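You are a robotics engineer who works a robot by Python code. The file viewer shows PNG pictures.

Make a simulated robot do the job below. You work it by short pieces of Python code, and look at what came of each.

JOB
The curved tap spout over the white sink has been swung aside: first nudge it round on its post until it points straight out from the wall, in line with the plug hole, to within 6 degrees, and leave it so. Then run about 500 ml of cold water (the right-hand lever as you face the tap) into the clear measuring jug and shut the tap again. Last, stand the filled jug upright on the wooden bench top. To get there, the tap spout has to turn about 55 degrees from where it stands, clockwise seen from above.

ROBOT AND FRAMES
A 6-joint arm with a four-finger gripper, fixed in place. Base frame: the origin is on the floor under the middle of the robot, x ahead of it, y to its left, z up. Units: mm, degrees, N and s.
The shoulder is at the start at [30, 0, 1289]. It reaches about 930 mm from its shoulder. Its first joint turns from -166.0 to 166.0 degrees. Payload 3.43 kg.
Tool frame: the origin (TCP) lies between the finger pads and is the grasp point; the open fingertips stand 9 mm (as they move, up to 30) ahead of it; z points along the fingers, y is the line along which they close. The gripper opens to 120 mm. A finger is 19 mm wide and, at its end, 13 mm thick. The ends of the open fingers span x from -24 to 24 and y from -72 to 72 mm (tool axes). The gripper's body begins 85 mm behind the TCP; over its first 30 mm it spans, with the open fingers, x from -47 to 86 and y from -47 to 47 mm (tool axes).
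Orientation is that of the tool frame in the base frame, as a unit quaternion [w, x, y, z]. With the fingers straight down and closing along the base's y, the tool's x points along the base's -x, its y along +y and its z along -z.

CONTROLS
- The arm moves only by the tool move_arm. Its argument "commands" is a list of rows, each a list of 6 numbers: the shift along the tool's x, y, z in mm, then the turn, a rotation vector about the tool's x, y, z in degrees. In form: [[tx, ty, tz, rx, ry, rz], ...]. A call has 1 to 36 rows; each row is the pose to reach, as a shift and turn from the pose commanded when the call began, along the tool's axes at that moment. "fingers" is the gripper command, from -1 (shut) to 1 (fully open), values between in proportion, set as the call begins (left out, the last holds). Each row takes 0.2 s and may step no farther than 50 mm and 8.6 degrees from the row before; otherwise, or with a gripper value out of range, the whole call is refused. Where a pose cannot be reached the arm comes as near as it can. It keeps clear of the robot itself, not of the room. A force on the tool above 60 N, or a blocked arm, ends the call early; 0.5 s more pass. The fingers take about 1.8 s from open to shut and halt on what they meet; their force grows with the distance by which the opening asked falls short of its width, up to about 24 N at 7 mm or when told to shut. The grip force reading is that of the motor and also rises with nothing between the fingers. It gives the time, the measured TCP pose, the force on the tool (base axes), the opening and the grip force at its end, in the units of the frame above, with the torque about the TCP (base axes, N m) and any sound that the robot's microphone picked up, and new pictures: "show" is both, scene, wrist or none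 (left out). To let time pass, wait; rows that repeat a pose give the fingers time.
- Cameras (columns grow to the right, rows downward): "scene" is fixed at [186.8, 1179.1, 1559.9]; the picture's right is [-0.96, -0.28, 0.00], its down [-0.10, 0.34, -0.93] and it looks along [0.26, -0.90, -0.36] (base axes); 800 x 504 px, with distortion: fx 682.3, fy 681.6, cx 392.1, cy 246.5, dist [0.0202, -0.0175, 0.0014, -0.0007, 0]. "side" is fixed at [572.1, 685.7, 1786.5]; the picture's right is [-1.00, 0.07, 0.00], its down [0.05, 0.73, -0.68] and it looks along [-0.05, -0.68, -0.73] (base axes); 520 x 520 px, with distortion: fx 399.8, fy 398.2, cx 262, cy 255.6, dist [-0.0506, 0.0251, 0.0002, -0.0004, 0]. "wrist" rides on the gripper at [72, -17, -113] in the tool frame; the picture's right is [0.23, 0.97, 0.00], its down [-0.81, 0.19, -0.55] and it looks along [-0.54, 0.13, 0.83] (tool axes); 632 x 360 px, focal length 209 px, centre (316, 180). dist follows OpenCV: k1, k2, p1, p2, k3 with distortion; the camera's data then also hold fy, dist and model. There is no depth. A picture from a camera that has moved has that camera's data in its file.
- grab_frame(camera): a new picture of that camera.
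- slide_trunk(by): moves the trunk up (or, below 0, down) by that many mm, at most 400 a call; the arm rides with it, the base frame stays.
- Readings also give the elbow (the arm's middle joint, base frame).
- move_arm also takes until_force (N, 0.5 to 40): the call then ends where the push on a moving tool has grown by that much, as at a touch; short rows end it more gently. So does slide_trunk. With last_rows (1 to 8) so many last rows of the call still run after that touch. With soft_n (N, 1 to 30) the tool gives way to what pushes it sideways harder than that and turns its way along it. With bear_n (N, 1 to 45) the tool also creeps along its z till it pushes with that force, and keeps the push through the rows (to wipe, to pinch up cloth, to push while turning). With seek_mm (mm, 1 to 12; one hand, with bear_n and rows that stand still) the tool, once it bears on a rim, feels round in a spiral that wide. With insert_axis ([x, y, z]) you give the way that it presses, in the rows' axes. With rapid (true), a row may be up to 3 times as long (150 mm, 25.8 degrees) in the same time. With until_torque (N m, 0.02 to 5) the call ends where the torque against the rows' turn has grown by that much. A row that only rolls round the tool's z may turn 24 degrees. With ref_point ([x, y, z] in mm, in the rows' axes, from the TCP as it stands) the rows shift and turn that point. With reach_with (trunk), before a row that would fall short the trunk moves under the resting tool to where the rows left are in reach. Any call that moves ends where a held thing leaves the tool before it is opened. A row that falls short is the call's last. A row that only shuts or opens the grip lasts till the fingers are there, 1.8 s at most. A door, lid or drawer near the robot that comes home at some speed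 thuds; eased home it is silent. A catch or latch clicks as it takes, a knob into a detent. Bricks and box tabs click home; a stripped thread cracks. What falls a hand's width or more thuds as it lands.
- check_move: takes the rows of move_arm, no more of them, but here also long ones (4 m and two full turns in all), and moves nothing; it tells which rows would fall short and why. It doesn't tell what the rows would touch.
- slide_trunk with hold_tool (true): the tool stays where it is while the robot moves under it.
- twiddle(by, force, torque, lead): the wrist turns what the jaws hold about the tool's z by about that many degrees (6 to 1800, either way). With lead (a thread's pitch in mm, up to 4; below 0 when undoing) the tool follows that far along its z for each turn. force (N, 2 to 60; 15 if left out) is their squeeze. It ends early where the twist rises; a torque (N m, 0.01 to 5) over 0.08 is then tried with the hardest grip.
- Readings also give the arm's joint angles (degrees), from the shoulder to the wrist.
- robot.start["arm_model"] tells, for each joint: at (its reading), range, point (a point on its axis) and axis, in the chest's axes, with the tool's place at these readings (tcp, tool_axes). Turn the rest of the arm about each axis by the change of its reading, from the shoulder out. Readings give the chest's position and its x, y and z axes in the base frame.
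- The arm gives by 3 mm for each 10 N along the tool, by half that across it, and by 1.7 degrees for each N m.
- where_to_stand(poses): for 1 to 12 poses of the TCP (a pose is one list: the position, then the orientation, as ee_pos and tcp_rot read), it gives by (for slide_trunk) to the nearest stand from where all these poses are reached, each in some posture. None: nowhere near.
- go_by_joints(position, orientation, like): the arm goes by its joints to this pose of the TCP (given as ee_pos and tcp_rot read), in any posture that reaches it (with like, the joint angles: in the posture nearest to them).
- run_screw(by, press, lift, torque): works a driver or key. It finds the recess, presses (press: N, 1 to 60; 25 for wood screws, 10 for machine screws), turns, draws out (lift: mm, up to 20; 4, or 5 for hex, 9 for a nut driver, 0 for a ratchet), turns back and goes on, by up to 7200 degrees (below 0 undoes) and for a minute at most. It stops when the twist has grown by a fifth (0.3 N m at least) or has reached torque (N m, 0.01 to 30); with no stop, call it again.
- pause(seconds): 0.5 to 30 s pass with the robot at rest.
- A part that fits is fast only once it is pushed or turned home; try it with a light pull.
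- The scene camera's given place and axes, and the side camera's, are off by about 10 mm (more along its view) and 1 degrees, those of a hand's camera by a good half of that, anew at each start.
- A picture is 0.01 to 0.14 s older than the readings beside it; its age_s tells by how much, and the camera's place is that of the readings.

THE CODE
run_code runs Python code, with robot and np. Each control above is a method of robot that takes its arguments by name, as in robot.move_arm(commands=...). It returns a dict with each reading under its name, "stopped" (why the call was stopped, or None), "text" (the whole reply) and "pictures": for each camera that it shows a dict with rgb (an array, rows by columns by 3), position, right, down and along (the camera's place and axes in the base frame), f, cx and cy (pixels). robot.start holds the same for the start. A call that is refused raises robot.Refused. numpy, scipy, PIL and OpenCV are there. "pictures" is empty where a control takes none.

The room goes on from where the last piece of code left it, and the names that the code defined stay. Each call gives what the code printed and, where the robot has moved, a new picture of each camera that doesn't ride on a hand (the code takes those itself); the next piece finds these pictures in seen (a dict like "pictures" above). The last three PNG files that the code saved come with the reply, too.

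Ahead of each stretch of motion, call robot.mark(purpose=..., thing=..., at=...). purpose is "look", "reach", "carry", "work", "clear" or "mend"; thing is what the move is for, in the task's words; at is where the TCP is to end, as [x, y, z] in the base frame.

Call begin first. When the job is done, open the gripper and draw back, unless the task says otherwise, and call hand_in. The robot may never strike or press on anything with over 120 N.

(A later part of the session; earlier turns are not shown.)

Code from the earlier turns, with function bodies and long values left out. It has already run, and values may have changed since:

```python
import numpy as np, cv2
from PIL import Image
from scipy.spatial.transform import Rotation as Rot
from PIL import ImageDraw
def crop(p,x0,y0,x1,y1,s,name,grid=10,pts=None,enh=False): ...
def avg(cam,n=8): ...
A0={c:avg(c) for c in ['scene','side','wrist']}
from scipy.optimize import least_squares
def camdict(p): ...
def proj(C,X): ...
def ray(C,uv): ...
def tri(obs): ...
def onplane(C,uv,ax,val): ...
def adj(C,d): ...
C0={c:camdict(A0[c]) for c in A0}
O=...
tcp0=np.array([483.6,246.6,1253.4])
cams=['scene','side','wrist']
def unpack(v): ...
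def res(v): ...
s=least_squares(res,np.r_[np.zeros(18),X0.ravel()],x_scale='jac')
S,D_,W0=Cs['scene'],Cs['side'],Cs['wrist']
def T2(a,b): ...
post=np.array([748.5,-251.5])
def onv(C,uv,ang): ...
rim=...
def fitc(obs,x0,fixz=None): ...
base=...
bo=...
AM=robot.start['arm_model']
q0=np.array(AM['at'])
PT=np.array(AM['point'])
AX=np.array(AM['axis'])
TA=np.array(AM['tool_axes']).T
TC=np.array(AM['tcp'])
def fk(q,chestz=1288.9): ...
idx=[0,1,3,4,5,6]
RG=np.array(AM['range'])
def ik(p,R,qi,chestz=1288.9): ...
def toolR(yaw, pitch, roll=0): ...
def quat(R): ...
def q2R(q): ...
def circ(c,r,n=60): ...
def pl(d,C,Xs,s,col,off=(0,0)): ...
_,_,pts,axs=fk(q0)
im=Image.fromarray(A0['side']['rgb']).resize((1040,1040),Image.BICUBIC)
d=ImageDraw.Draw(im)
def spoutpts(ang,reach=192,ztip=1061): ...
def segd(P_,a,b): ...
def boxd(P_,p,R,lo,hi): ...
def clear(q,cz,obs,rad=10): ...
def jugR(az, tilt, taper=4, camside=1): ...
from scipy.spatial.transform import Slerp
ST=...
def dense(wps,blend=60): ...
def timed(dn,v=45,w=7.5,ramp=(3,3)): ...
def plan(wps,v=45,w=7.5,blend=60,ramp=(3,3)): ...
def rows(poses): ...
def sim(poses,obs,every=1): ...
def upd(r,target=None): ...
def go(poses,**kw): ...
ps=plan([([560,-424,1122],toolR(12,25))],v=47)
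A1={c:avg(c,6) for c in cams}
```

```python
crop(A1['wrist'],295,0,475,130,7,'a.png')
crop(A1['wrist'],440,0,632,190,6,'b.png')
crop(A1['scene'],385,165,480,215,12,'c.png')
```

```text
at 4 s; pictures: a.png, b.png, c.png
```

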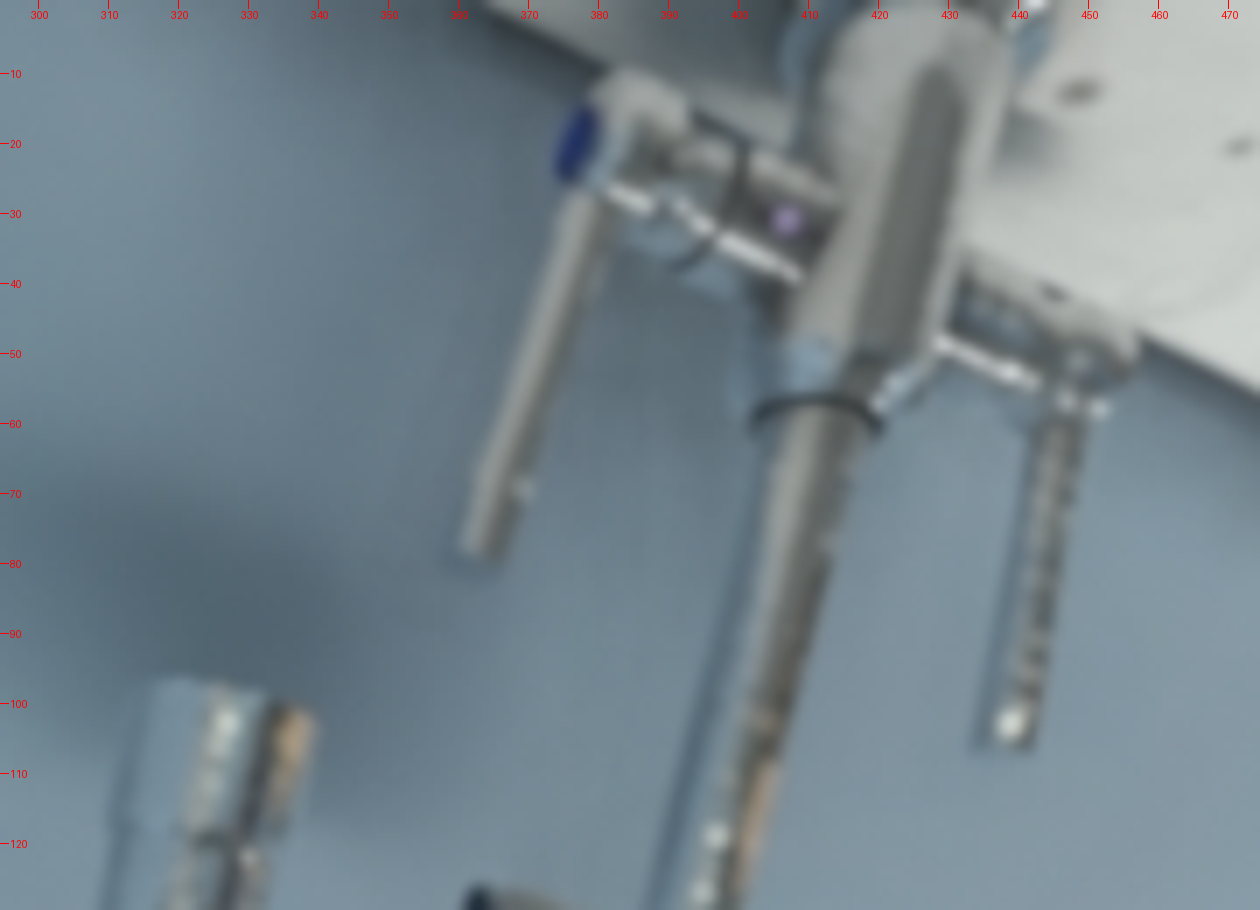

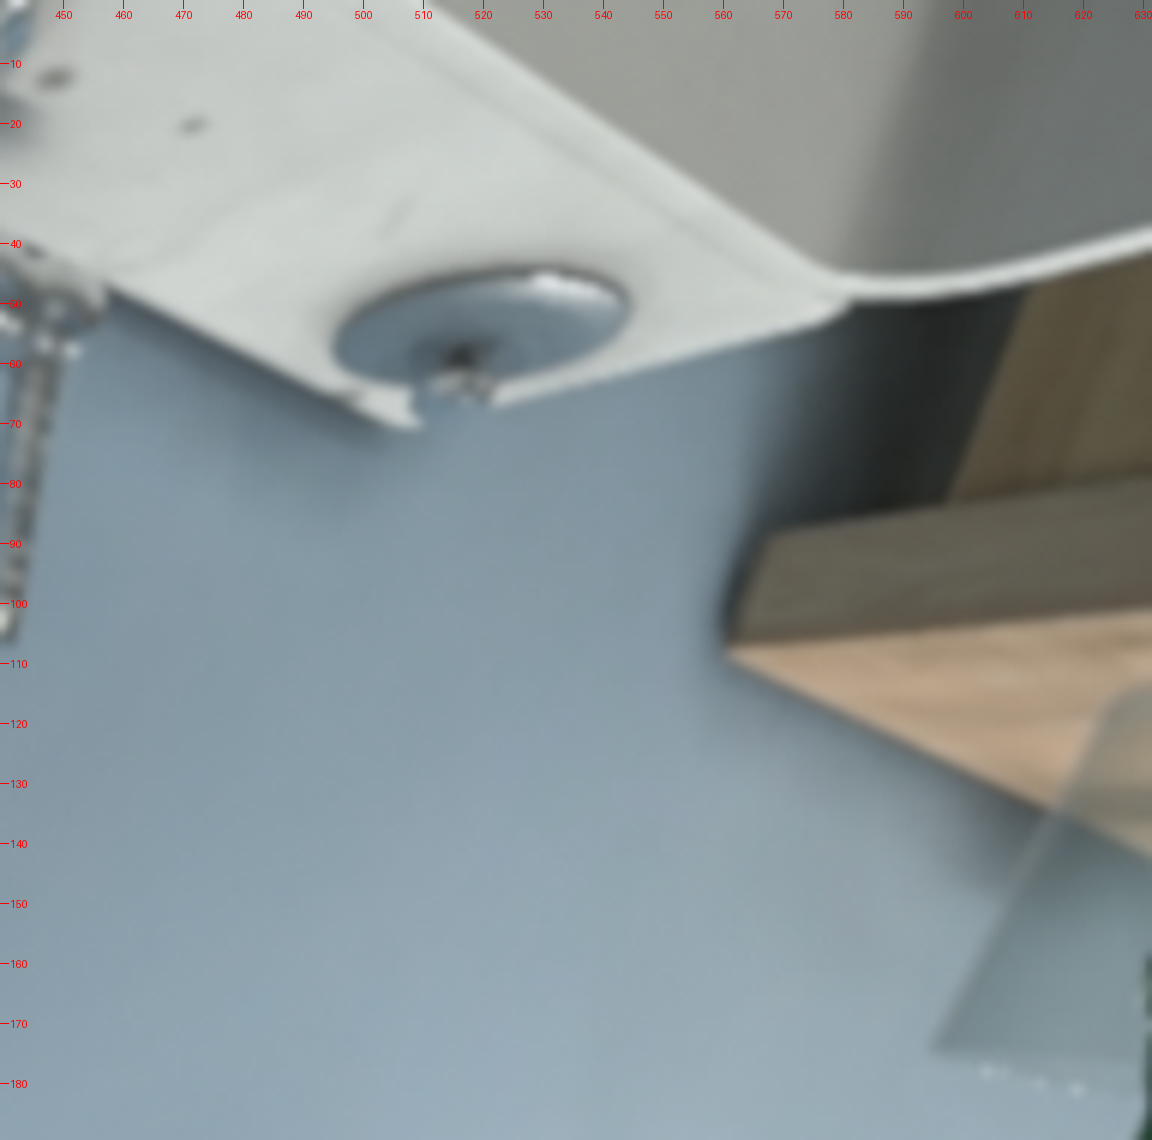

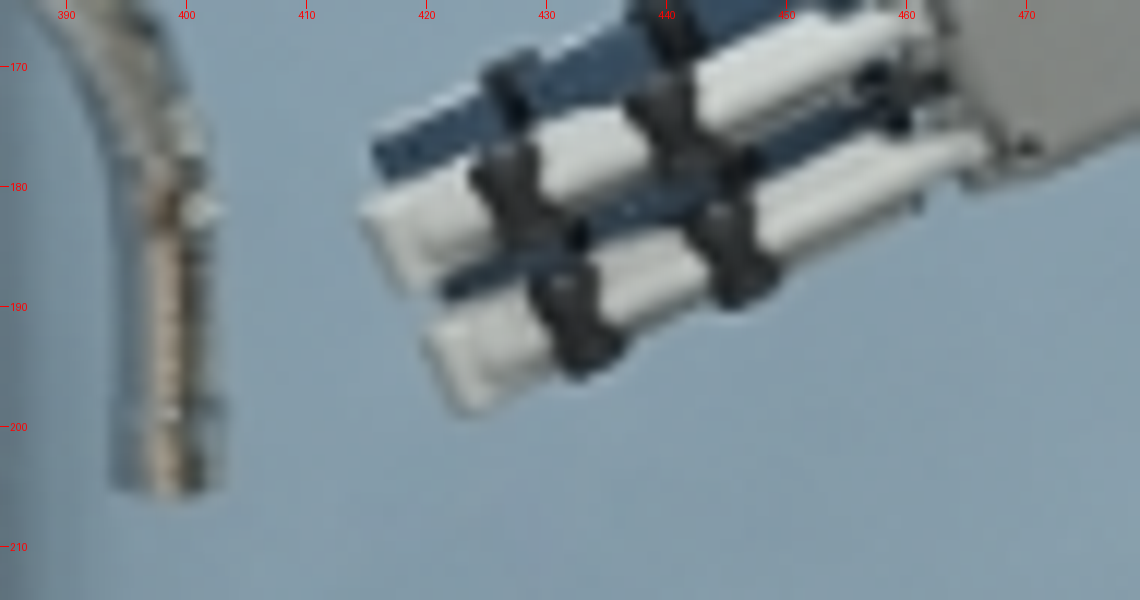

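```python
C0['w1']=camdict(A1['wrist'])
O['s1']['w1']=(448.6,12.5);O['s2']['w1']=(471.4,20.3);O['s3']['w1']=(497,66);O['bb']['w1']=(559.8,108.3)
O['collar']=dict(scene=(337.5,268.6),side=(185.7,225.0),w1=(411.2,60.5))
O['coldtop']=dict(scene=(347.4,238),side=(186,196.3),w1=(362.3,80.3))
O['hottop']=dict(scene=(325.8,259.7),side=(181.5,228),w1=(437.7,106))
O['tip']=dict(scene=(398.3,204.8),side=(218,162.3),w1=(326.3,100))
for n in ['collar','coldtop','hottop','tip']: pass
names=list(O)
def mk(v): return {c:adj(C0[c],v[6*(0 if c=='scene' else 1 if c=='side' else 2):][:6]) for c in C0}
def unpack(v): return mk(v),dict(zip(names,v[18:].reshape(-1,3)))
# gripper screws seen at the second pose
p1,R1=ST['pm'].copy(),ST['Rm'].copy(); R0=q2R(robot.start['tcp_rot'])
scr={'BL':dict(scene=(463.9,163.4),side=(268.5,129.3)),'BR':dict(scene=(469.8,176.8),side=(272.7,137.2)),'TL':dict(side=(282.5,121.7)),'TR':dict(side=(287.2,129.8))}
_res=res
def res2(v):
    r=list(_res(v));Cs,X=unpack(v)
    for n in scr:
        x=p1+R1@(R0.T@(X[n]-tcp0))
        for c,uv in scr[n].items(): r+=list((proj(Cs[c],x)[0]-uv)/0.6)
    return np.array(r)
Cc=mk(s.x);v0=np.r_[s.x[:18],np.array([tri([(Cc[c],uv) for c,uv in O[n].items()]) for n in names]).ravel()]
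s=least_squares(res2,v0,x_scale='jac',loss='soft_l1');Cs,X=unpack(s.x);print(s.cost,s.x[:18].reshape(3,6).round(2))
for n in names: print(n,X[n].round(1),[np.round(proj(Cs[c],X[n])[0]-uv,1) for c,uv in O[n].items()])
print((s.fun[-12:]*0.6).round(1))
S,D_=Cs['scene'],Cs['side'];dW=s.x[12:18].copy()
d=X['tip'][:2]-X['collar'][:2];print('spout',np.linalg.norm(d),np.degrees(np.arctan2(d[1],d[0]))%360)
print('blue',onplane(Cs['w1'],(376.8,20.3),0,X['collar'][0]),'rod foot',onplane(Cs['w1'],(379,29),0,X['collar'][0]))
```

```text
20.332231773626177 [[-3.780e+00 -6.580e+00  9.340e+00 -3.600e-01  3.000e-01 -7.100e-01]
 [ 7.000e-02  3.830e+00 -3.060e+00 -1.000e-02  1.900e-01  2.000e-02]
 [-5.900e-01  6.190e+00  1.092e+01  1.500e-01  3.600e-01  2.500e-01]]
red [ 744.3 -172.3  912.4] [array([-0.,  0.]), array([ 0., -0.])]
s1 [ 739.7 -206.9  860.4] [array([0. , 0.1]), array([-0.2, -0.3]), array([0.1, 0. ])]
s2 [ 732.3 -166.4  860.2] [array([0.1, 0. ]), array([-0.1, -0.1]), array([0. , 0.1])]
s3 [789.6  -6.8 861. ] [array([-0.2, -0.1]), array([-0. , -0.1]), array([ 0.2, -0.3])]
knob [741.  -25.1 884.1] [array([-0.,  0.]), array([ 0., -0.])]
A [738.9 315.1 879.6] [array([0., 0.]), array([-0.1,  0.1]), array([-0.1, -0.1])]
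B [745.5 390.7 879.5] [array([0., 0.]), array([-0.1,  0. ]), array([-0., -0.])]
C [604.5 320.1 879.1] [array([ 0.1, -0. ]), array([-0., -0.]), array([0.1, 0.1])]
D [551.9 312.5 879. ] [array([ 0. , -0.1]), array([-0.1, -0.1]), array([0.2, 0. ])]
bb [795.7 255.1 879. ] [array([ 0. , -0.2]), array([0.2, 0.2]), array([0. , 0.1]), array([-0.1, -0. ])]
bf [178.7 256.8 879.8] [array([0.1, 0.1]), array([-0.1, -0.1])]
fw [ 543.6 -507.5  738.9] [array([-0.,  0.]), array([ 0.1, -0. ])]
lf [ 685.8 -518.6  860.9] [array([0. , 0.3]), array([-0.1, -0.2])]
TL [ 500.9  291.4 1392.8] [array([-0.2,  0. ]), array([ 0.2, -0. ])]
TR [ 466.   291.2 1392.9] [array([-0.1, -0.1]), array([ 0., -0.])]
BL [ 500.9  290.8 1350.5] [array([-0. ,  0.1]), array([-0., -0.])]
BR [ 466.1  291.6 1351. ] [array([0. , 0.1]), array([-0.1, -0. ])]
sw [ 258.6 -790.2 1193.4] [array([-0.1,  0.1]), array([ 0.1, -0.1])]
drain [ 474.1 -240.7  558.5] [array([0.1, 0.1]), array([-0.1,  0.1])]
f1 [ 558.6 -234.1  562.2] [array([-0., -0.]), array([ 0., -0.])]
f2 [ 637.2 -235.6  558.3] [array([0., 0.]), array([-0.,  0.])]
collar [ 745.7 -247.1  942.8] [array([-0.1, -0. ]), array([0.2, 0.1]), array([-0.1,  0. ])]
coldtop [ 744.3 -322.3  995.7] [array([ 0.3, -0.4]), array([-0.5,  0.4]), array([ 0. , -0.1])]
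hottop [ 744.2 -173.4  994.1] [array([0., 0.]), array([1. , 1.1]), array([-0.3,  0.2])]
tip [ 636.7 -404.3 1063.9] [array([-0. , -0.1]), array([-0.,  0.]), array([ 0., -0.])]
[-0.3  0.3  1.2 -0.7 -0.1 -0.1  1.7  0.1 -0.4 -0.3 -0.8  0.5]
spout 191.29083703126975 235.25395339304464
blue [ 745.72903103 -320.78024178  911.4532388 ] rod foot [ 745.72903103 -314.19445757  920.78069899]
at 4 s; pictures: none, as the robot has not moved
```

```python
post=np.array([745.2,-247.2])
def sp_pose(ang,yaw,pitch,yoff=-13):
    R=toolR(yaw,pitch);t=np.array([post[0]+191*np.cos(np.radians(ang)),post[1]+191*np.sin(np.radians(ang)),1092])
    return t-R@np.array([0,yoff,4]),R
pa=plan([sp_pose(235.3,12,27,-3)],v=30,ramp=(1.5,1.5))
arc=[sp_pose(235.3,12,27,-3)]+[sp_pose(235.3-55.3*t,12+3*t,27+10*t) for t in np.linspace(0.03,1,30)]
pb=timed([(p,Rot.from_matrix(R)) for p,R in arc],v=15,ramp=(3,4))
sim(pa,spoutpts(235));sim(pa+pb,spoutpts(235)[:25]);print(pb[-1][0])
back=(pb[-1][0]-pb[-1][1][:,2]*70,pb[-1][1]);print(ik(*back,ik(*pb[-1],ST['q'])[0]))
print(robot.check_move(commands=rows(pa+pb))['text'])
```

```text
5 rows; ik err 0.0 max dq 3.0 end q [  49.   64.    0.   71.   89.   51. -127.] {'fore': 178, 'wrist': 175, 'neck': 81, 'body': 57, 'cam': 90}
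22 rows; ik err 0.0 max dq 3.9 end q [  41.   42.    0.  113.  103.   43. -150.] {'fore': 338, 'wrist': 338, 'neck': 248, 'body': 211, 'cam': 259}
[ 547.74966175 -235.46977258 1094.40726009]
(array([  47.91341371,   33.93863622,    0.        ,  119.65350576,
         94.66216247,   45.51460675, -146.27571953]), np.float64(2.6806061600643045e-13))
every row is in reach
at 4 s; pictures: scene, side
```

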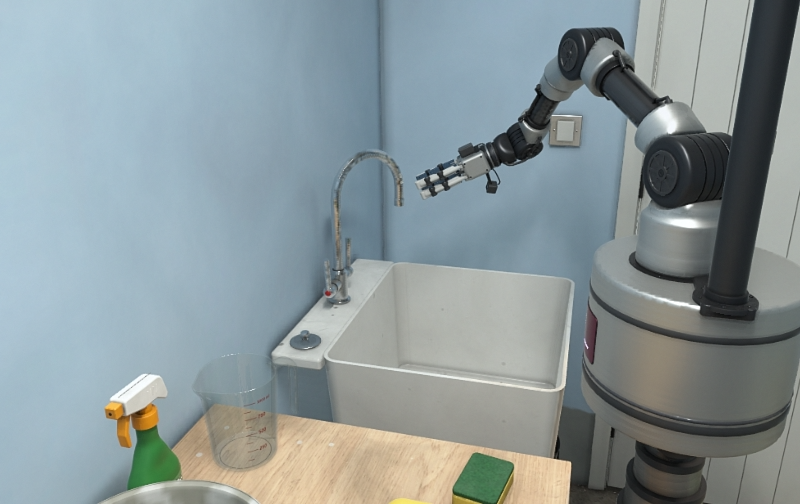

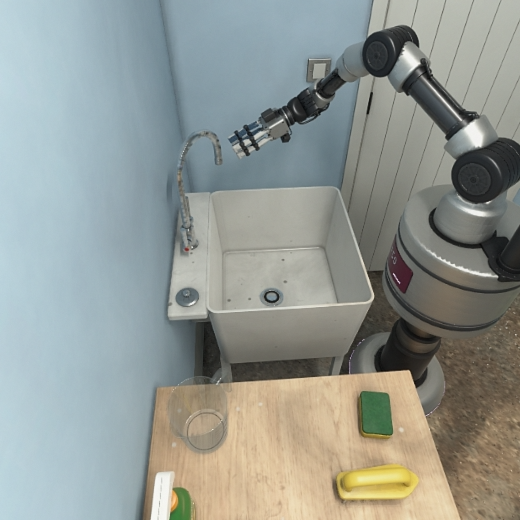

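```python
robot.mark(purpose='reach',thing='tap spout',at=list(map(float,pa[-1][0])))
r=go(pa)
if r['stopped'] is None:
    robot.mark(purpose='work',thing='tap spout',at=list(map(float,pb[-1][0])))
    r=go(pb)
A2={c:avg(c,6) for c in cams}
crop(A2['scene'],310,130,510,320,5,'a.png');crop(A2['side'],160,120,340,320,5,'b.png');crop(A2['wrist'],0,0,632,360,2,'c.png',grid=50)
```

```text
t: 5.4
ee_pos: [634.1, -401.1, 1092.8]
tcp_rot: [0.52, -0.09, 0.847, 0.058]
force: [0.2, -0.1, -0.5]
torque: [-0.02, 0.0, 0.0]
finger_gap: 45.3
gripper_force: 0.1
joint angles: [49.2, 64.5, 0.0, 70.2, 88.4, 51.6, -127.0]
elbow: [250.7, -252.7, 1407.7]
joints allow a turn about the tool's z of: [300.0, -40.0]
trunk travel left (down, up): [-200.0, 240.0]
chest position: [0.4, 0.8, 1287.4]
chest axes: [[1.0, 0.0, 0.0], [0.0, 1.0, 0.0], [0.0, 0.0, 1.0]]
t: 9.2
ee_pos: [547.8, -236.2, 1093.2]
tcp_rot: [0.445, -0.115, 0.886, 0.057]
force: [0.4, -0.5, -0.1]
torque: [-0.01, 0.03, -0.01]
finger_gap: 45.3
gripper_force: 0.1
joint angles: [41.4, 42.5, 0.0, 113.3, 103.7, 43.2, -150.3]
elbow: [230.4, -174.3, 1524.5]
joints allow a turn about the tool's z of: [320.0, -20.0]
trunk travel left (down, up): [-200.0, 240.0]
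chest position: [0.4, 0.9, 1287.4]
chest axes: [[1.0, 0.0, 0.0], [0.0, 1.0, -0.0001], [0.0, 0.0001, 1.0]]
at 9 s; pictures: scene, side, a.png, b.png, c.png
```

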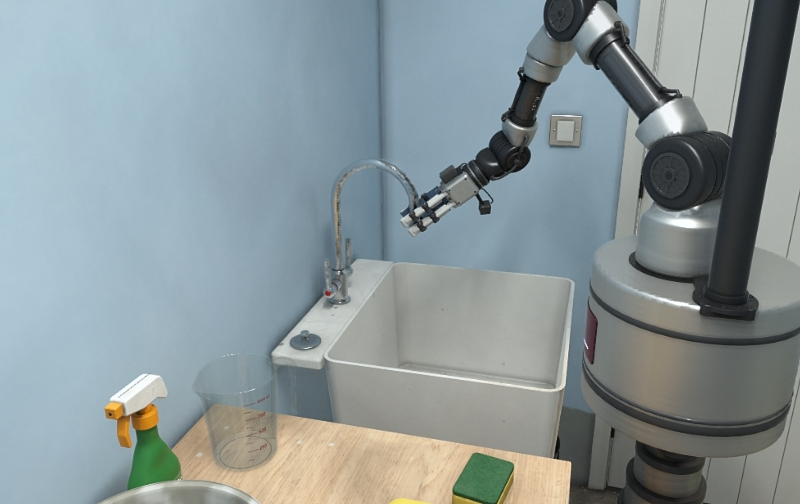

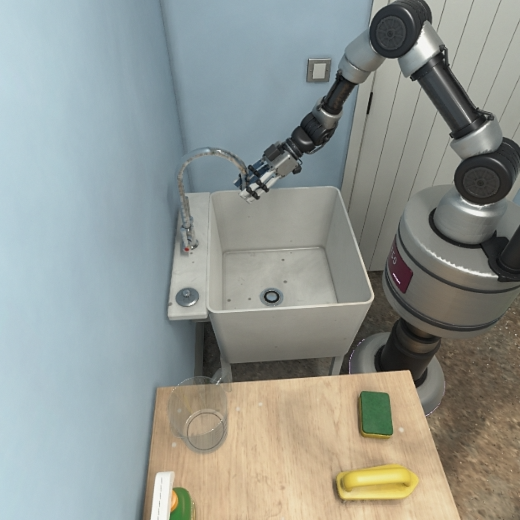

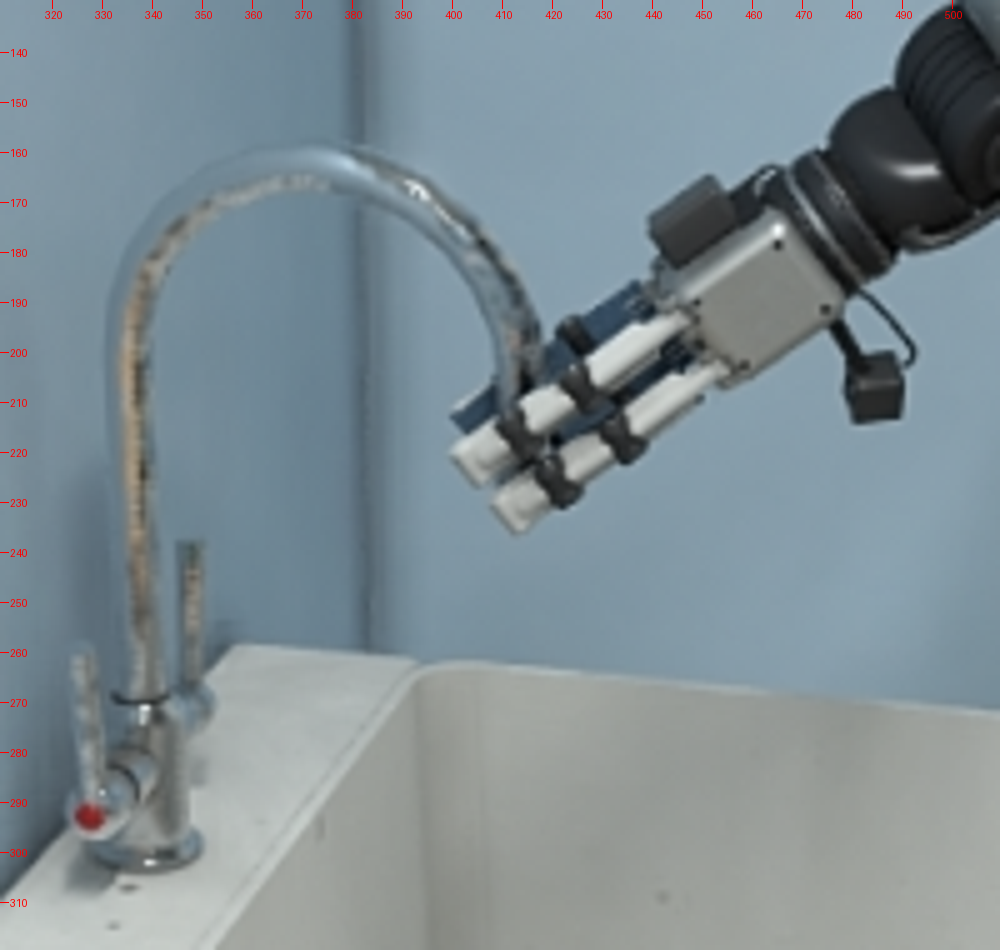

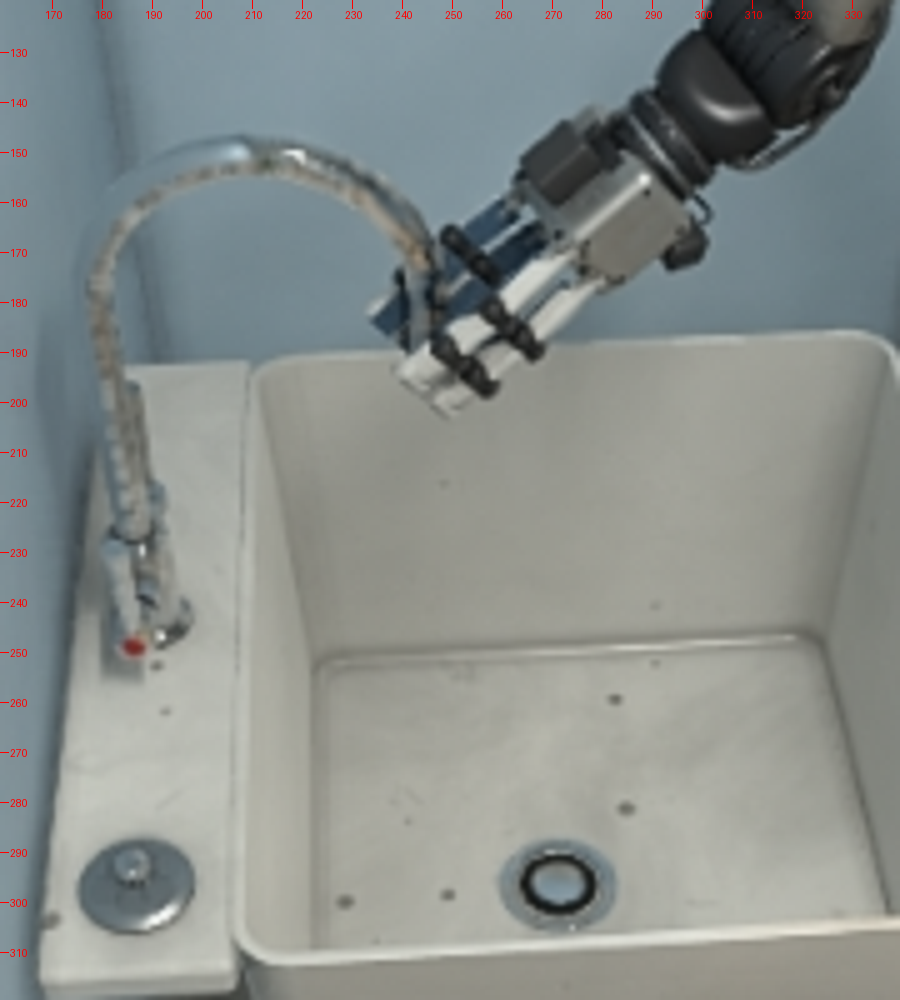

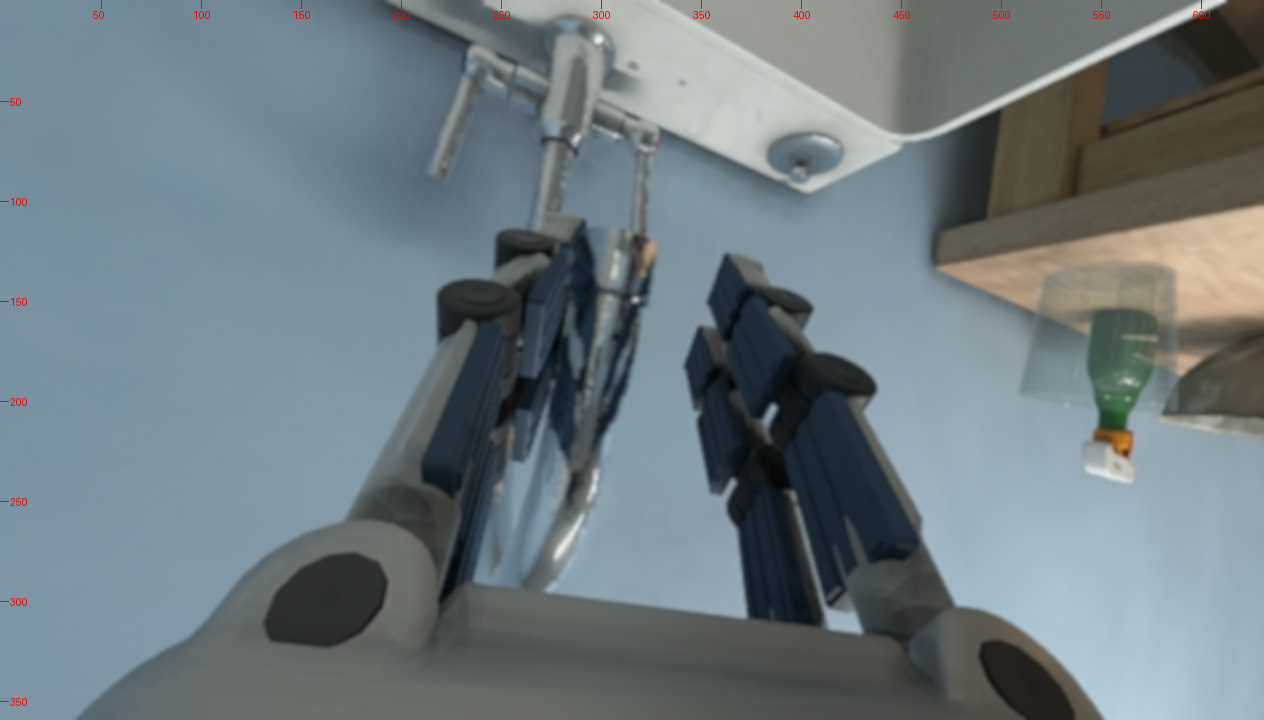

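```python
def wc(p): return adj(camdict(p),dW)
W2=wc(A2['wrist'])
t=onplane(W2,(312,118),2,1064);d=t[:2]-post;print('tip',t,np.degrees(np.arctan2(d[1],d[0]))%360,np.linalg.norm(d))
print('check', proj(W2,X['collar']),proj(W2,X['coldtop']),proj(W2,X['bb']),proj(W2,X['s1']))
d=X['drain'][:2]-post;print('drain dir',np.degrees(np.arctan2(d[1],d[0]))%360)
def overlay(p,C,box,s,curves,name,enh=False):
    crop(p,*box,s,name,enh=enh);im=Image.open(name);d=ImageDraw.Draw(im)
    for Xs,col in curves: pl(d,C,Xs,s,col,box[:2])
    im.save(name)
overlay(A2['side'],D_,(165,130,275,220),9,[(spoutpts(a,191,1064),c) for a,c in [(174,(255,0,0)),(180,(0,255,0)),(186,(0,0,255))]],'a.png')
Cs['w2']=W2
rim['w2']=[(510,197),(530,202),(560,205),(588,199)]
rim['w2']=[]
print(fitc(rim,[678,367,1025,58]));print(fitc(base,[678,367,880,45]));print(fitc(bo,[678,367,880,45],881))
print('handle',tri([(S,(294,412)),(D_,(228,391)),(Cs['wrist'],(321,147))]),'lip',tri([(S,(191.5,387)),(D_,(176,436.5))]))
crop(A2['wrist'],490,115,610,225,8,'b.png',enh=True)
```

```text
tip [ 551.03365121 -244.18677273 1064.        ] 179.11091005832085 194.1897282048881
check [[278.99469713  73.8348439 ]] [[216.86750124  88.80934371]] [[464.91085587 133.76659355]] [[315.25328102  32.40116429]]
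drain dir 178.6355614740573
(array([ 678.6,  366.2, 1024.4,   58.7]), array([ 0.3, -0.6, -1.1, -0.2, -0.1,  3.1,  1.2, -0. , -0. , -2.4,  2.4,
        1.2,  1. ,  0.1, -2.2, -0.6, -0.5, -1.2, -1.3,  2.6, -1. , -0.7,
        5.4, -0. , -1.2, -3. , -0.2, -0. , -0.7]))
(array([677.7, 364.8, 879.3,  40.9]), array([-0.4, -0.2, -0.3, -1.2,  0.5,  0.7, -0.8, -0.5,  0.4, -1. ,  0.5,
        0.2,  1.1,  1. ]))
(array([ 676.6,  366.4, 4392.4,   47.9]), array([ 1.3, -1.4,  1.9,  0.6,  0.2,  0.4, -0.3,  0. ,  0.3, -2.9, -0.1]))
handle [623.6763088  288.23375691 909.34750405] lip [ 714.37646587  427.81355258 1030.30178576]
at 9 s; pictures: a.png, b.png
```

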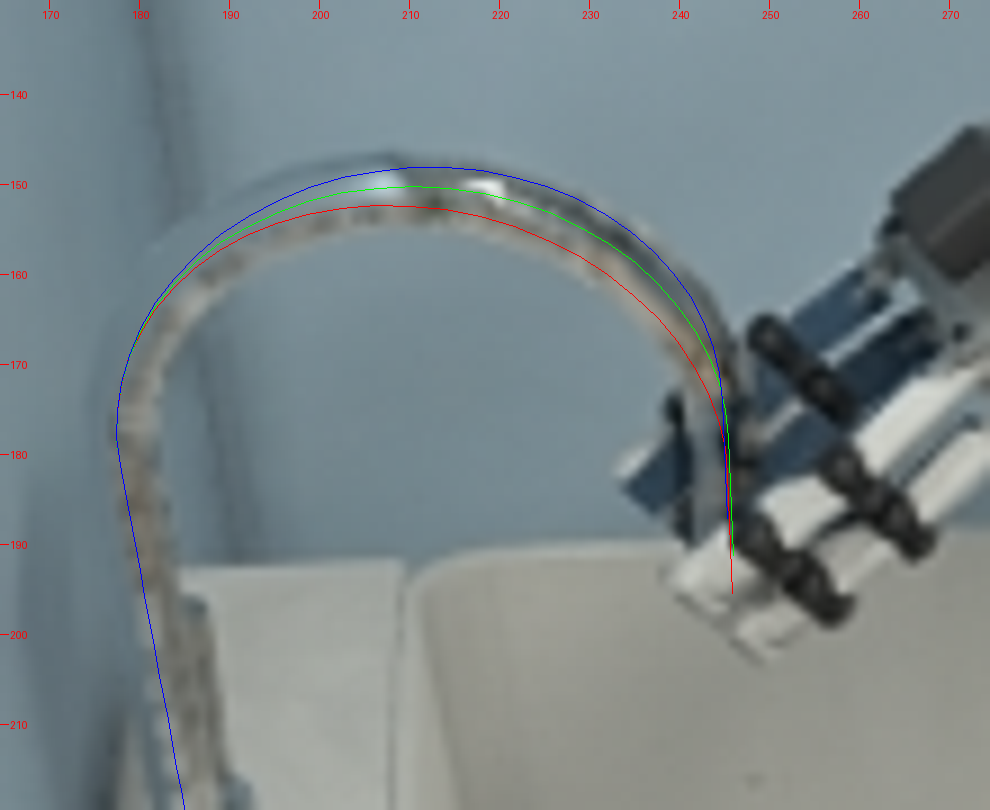

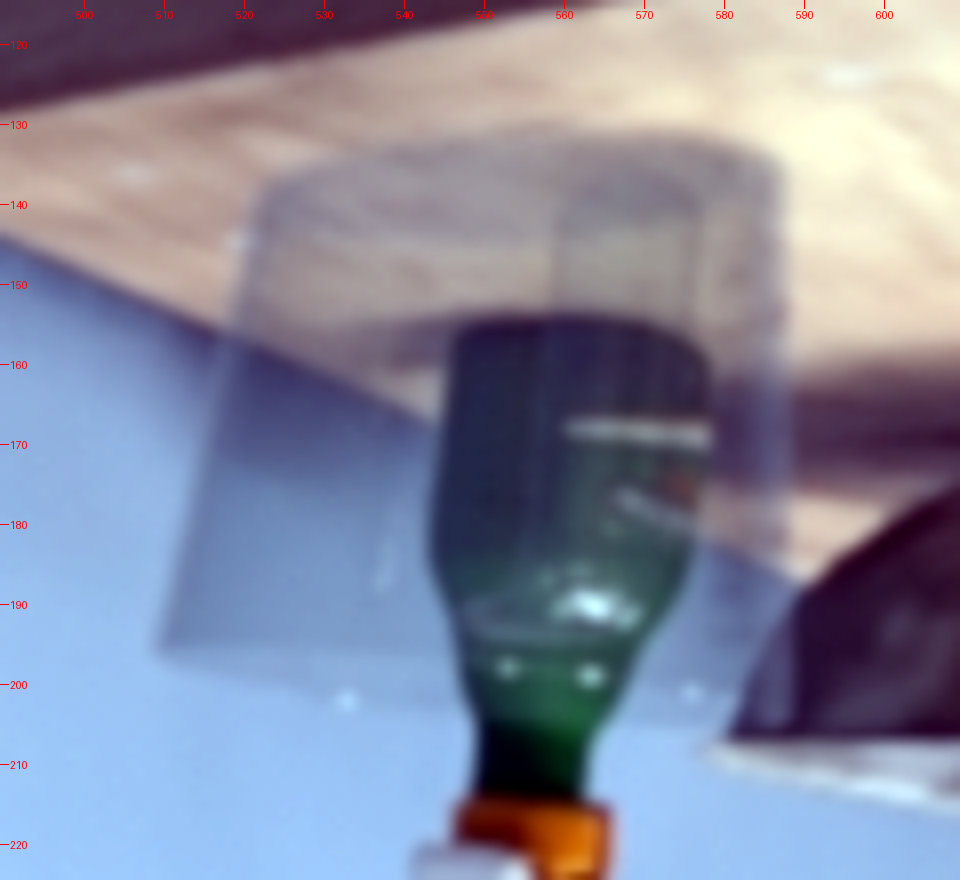

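```python
SP=spoutpts(179.5,191,1064)
JC=np.array([678,365.3]);ZR=1025
RJ=jugR(180,10,3.5,-1)
G=np.array([JC[0]-53.7,JC[1]-1,ZR-18]);pre=G-RJ[:,2]*72
p,R=ST['p'],ST['R']
w1=(p-R[:,2]*75-R[:,1]*7,R,25)
ps=plan([w1,([440,-130,1165],toolR(35,68),90),([535,270,1150],toolR(80,80),110),(pre,RJ)],v=47,ramp=(4,3))
sim(ps,SP);print(pre)
for a,B in ps[:10]: print(a.round(0),round(boxd(SP,a,B,[-24,-45,-85],[24,-22,28])-9.5),round(boxd(SP,a,B,[-24,22,-85],[24,45,28])-9.5))
print(robot.check_move(commands=rows(ps))['text'])
```

```text
21 rows; ik err 0.0 max dq 12.7 end q [-28.  65.   0.  47.   8.  61. -66.] {'fore': 178, 'wrist': 175, 'neck': 82, 'body': 56, 'cam': 93}
[ 619.9712826   351.79733121 1077.77390394]
[ 543. -237. 1098.] 1 23
[ 531. -242. 1108.] 3 22
[ 509. -251. 1126.] 9 21
[ 485. -240. 1143.] 22 49
[ 474. -214. 1148.] 25 77
[ 464. -189. 1153.] 44 107
[ 455. -160. 1158.] 72 138
[ 450. -124. 1162.] 106 173
[ 453.  -78. 1163.] 140 206
[ 463.  -33. 1161.] 174 237
every row is in reach
at 9 s; pictures: scene, side
```

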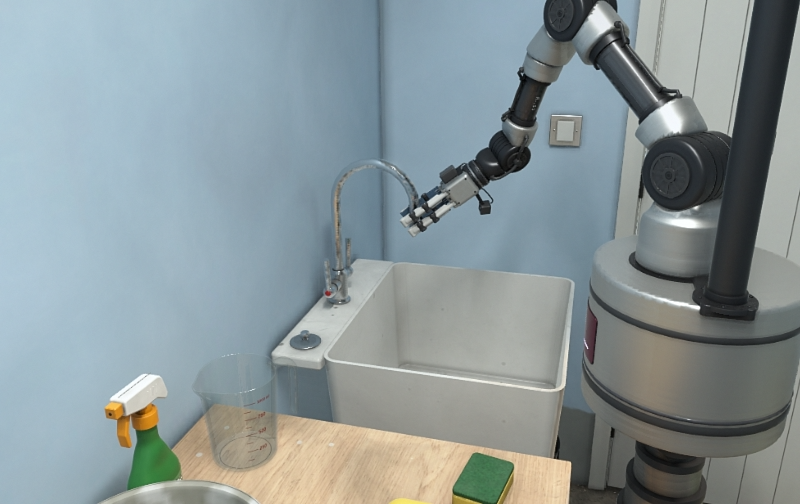

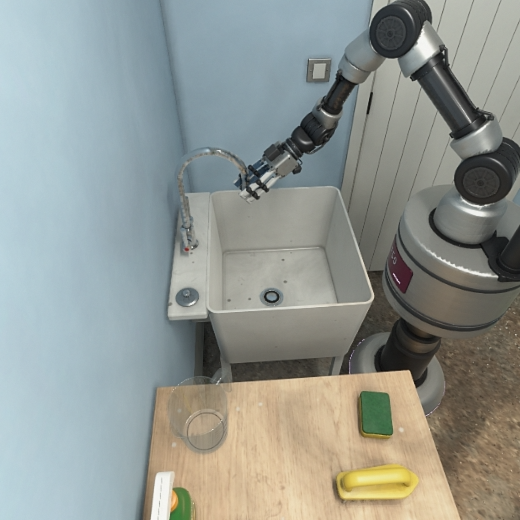

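```python
w1=(p-R[:,2]*95-R[:,1]*8,R,30)
ps=plan([w1,([430,-130,1170],toolR(35,68),90),([535,270,1150],toolR(80,80),110),(pre,RJ)],v=47,ramp=(4,3))
sim(ps,SP)
robot.mark(purpose='reach',thing='measuring jug',at=list(map(float,pre)))
r=go(ps)
A3={c:avg(c,6) for c in cams};W3=wc(A3['wrist'])
jugc=[(circ([*JC,ZR],58),(255,0,0)),(circ([*JC,879.3],41),(0,255,0))]
overlay(A3['wrist'],W3,(130,20,480,300),4,jugc,'a.png',enh=True)
overlay(A3['scene'],S,(170,250,340,480),4,jugc,'b.png')
print('tip would be',proj(S,SP[-1]),proj(D_,SP[-1]))
crop(A3['scene'],310,130,510,320,5,'c.png')
```

```text
22 rows; ik err 0.0 max dq 11.6 end q [-28.  65.   0.  47.   8.  61. -66.] {'fore': 178, 'wrist': 175, 'neck': 82, 'body': 56, 'cam': 93}
t: 14.1
ee_pos: [619.5, 352.9, 1077.5]
tcp_rot: [-0.082, 0.707, -0.701, -0.04]
force: [1.0, 0.2, 0.4]
torque: [0.05, -0.04, 0.03]
finger_gap: 45.3
gripper_force: 0.0
joint angles: [-28.3, 65.0, 0.0, 46.3, 8.2, 61.4, -65.7]
elbow: [327.7, 158.6, 1404.8]
joints allow a turn about the tool's z of: [230.0, -100.0]
trunk travel left (down, up): [-200.0, 240.0]
chest position: [0.6, 0.9, 1287.4]
chest axes: [[1.0, 0.0, -0.0002], [0.0, 1.0, -0.0001], [0.0002, 0.0001, 1.0]]
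tip would be [[414.63937433 227.10731259]] [[245.98390758 191.59835156]]
at 14 s; pictures: scene, side, a.png, b.png, c.png
```

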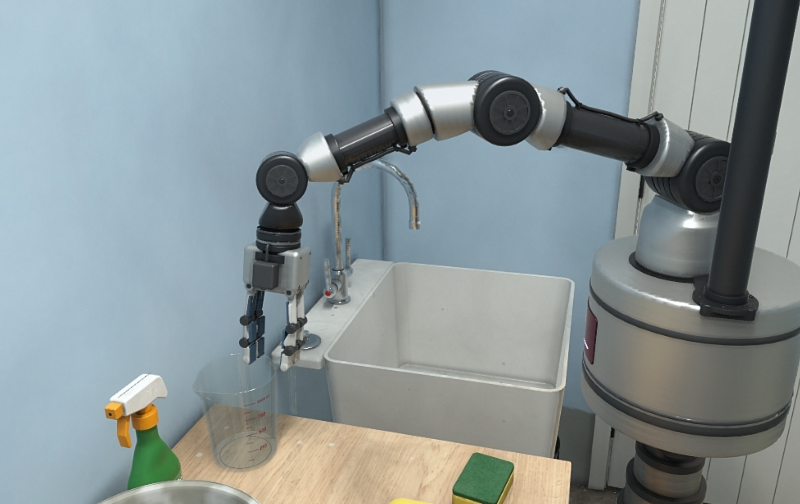

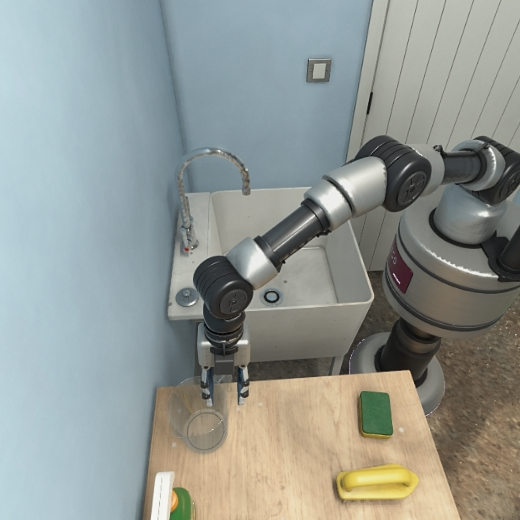

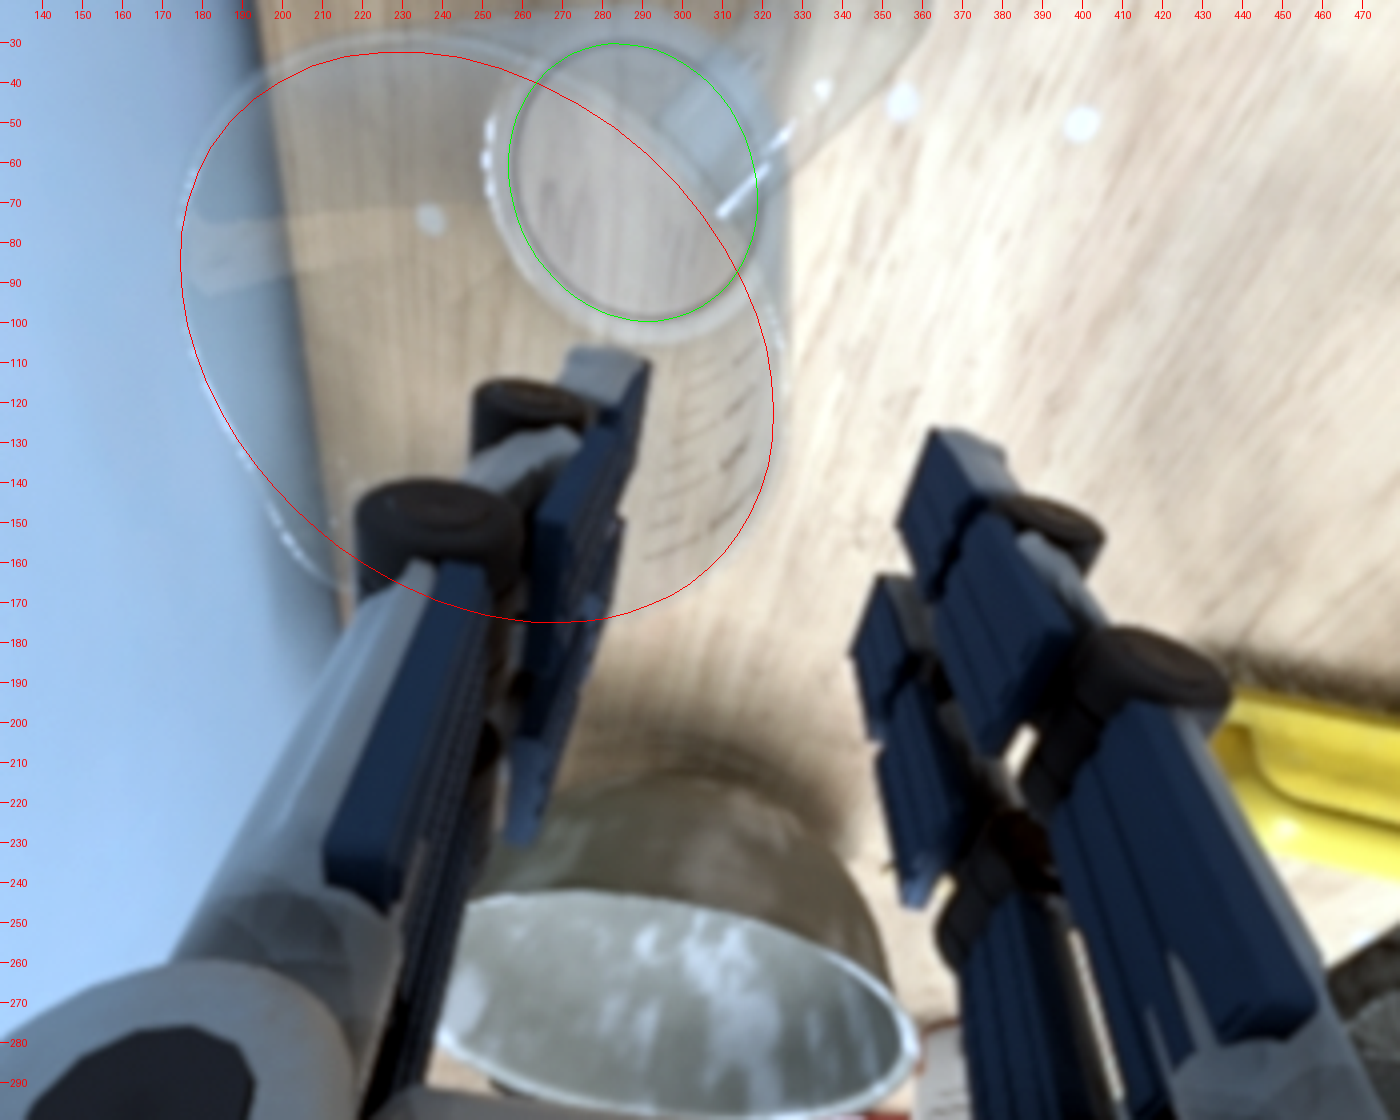

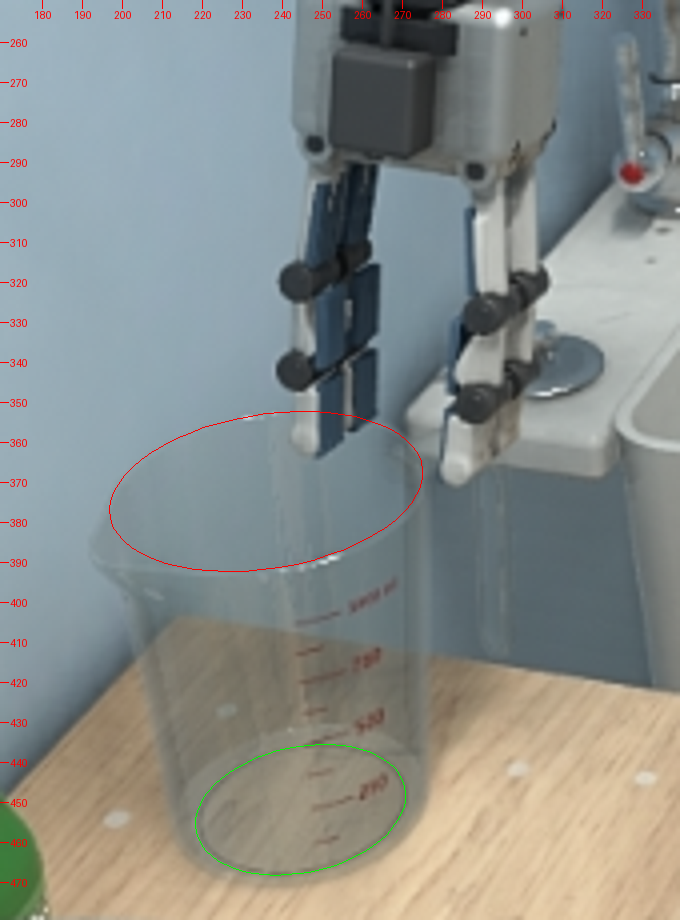

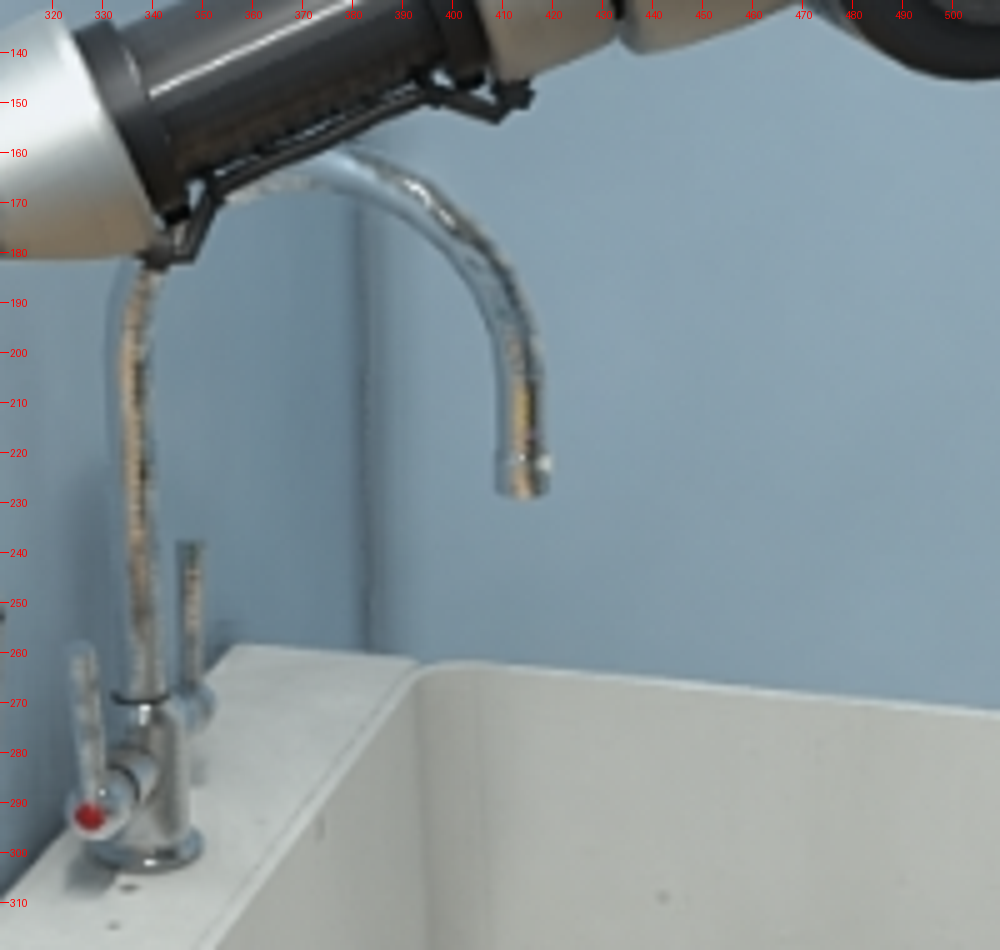

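```python
def oncone(C,uv,c=JC,z0=879.3,r0=49,k=9/146,near=True):
    d=ray(C,uv);ts=np.linspace(100,2000,19001);Q=C['c']+ts[:,None]*d
    f=np.hypot(Q[:,0]-c[0],Q[:,1]-c[1])-(r0+k*(Q[:,2]-z0));i=np.where(f<0)[0];return Q[i[0] if near else i[-1]]
for n,uv in [(1000,(243.5,405.5)),(750,(244.5,420)),(500,(245.5,436)),(250,(247.5,452))]:
    x=oncone(S,uv);print(n,(x[2]-879.3).round(1),np.degrees(np.arctan2(x[1]-JC[1],x[0]-JC[0])).round(0))
print(robot.grab_frame(camera='side')['text'])
G=np.array([JC[0]-54.2,JC[1]-1,ZR-18])
robot.mark(purpose='reach',thing='measuring jug',at=list(map(float,G)))
ps=plan([(G,RJ)],v=25,ramp=(1.5,2))
r=go(ps)
if r['stopped'] is None:
    r=go([(G,RJ)],fingers=-1)
A4={c:avg(c,4) for c in cams};W4=wc(A4['wrist'])
overlay(A4['wrist'],W4,(100,0,480,330),3,jugc,'a.png',enh=True)
overlay(A4['scene'],S,(170,280,340,480),5,jugc,'b.png')
```

```text
1000 120.0 126.0
750 94.2 125.0
500 65.3 125.0
250 35.2 125.0
taken
t: 15.5
ee_pos: [622.7, 365.5, 1006.5]
tcp_rot: [-0.083, 0.707, -0.701, -0.041]
force: [0.2, 0.4, -0.1]
torque: [-0.02, 0.02, 0.02]
finger_gap: 45.3
gripper_force: 0.1
joint angles: [-29.1, 73.6, 0.0, 41.1, 8.4, 57.8, -65.4]
elbow: [332.7, 167.4, 1353.1]
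joints allow a turn about the tool's z of: [230.0, -100.0]
trunk travel left (down, up): [-200.0, 240.0]
chest position: [0.2, 0.7, 1287.4]
chest axes: [[1.0, 0.0, 0.0002], [0.0, 1.0, 0.0001], [-0.0002, -0.0001, 1.0]]
t: 16.4
ee_pos: [622.1, 365.4, 1005.7]
tcp_rot: [-0.083, 0.707, -0.701, -0.041]
force: [0.1, -0.2, -1.2]
mean force: [0.29, -0.24, 0.07]
torque: [0.02, 0.06, 0.01]
finger_gap: 9.8
gripper_force: 23.6
joint angles: [-29.1, 73.6, 0.0, 41.0, 8.4, 57.8, -65.4]
elbow: [339.2, 170.6, 1355.8]
joints allow a turn about the tool's z of: [230.0, -100.0]
trunk travel left (down, up): [-200.0, 240.0]
chest position: [0.5, 0.9, 1287.3]
chest axes: [[1.0, 0.0, -0.0001], [0.0, 1.0, 0.0], [0.0001, 0.0, 1.0]]
at 16 s; pictures: scene, side, a.png, b.png
```

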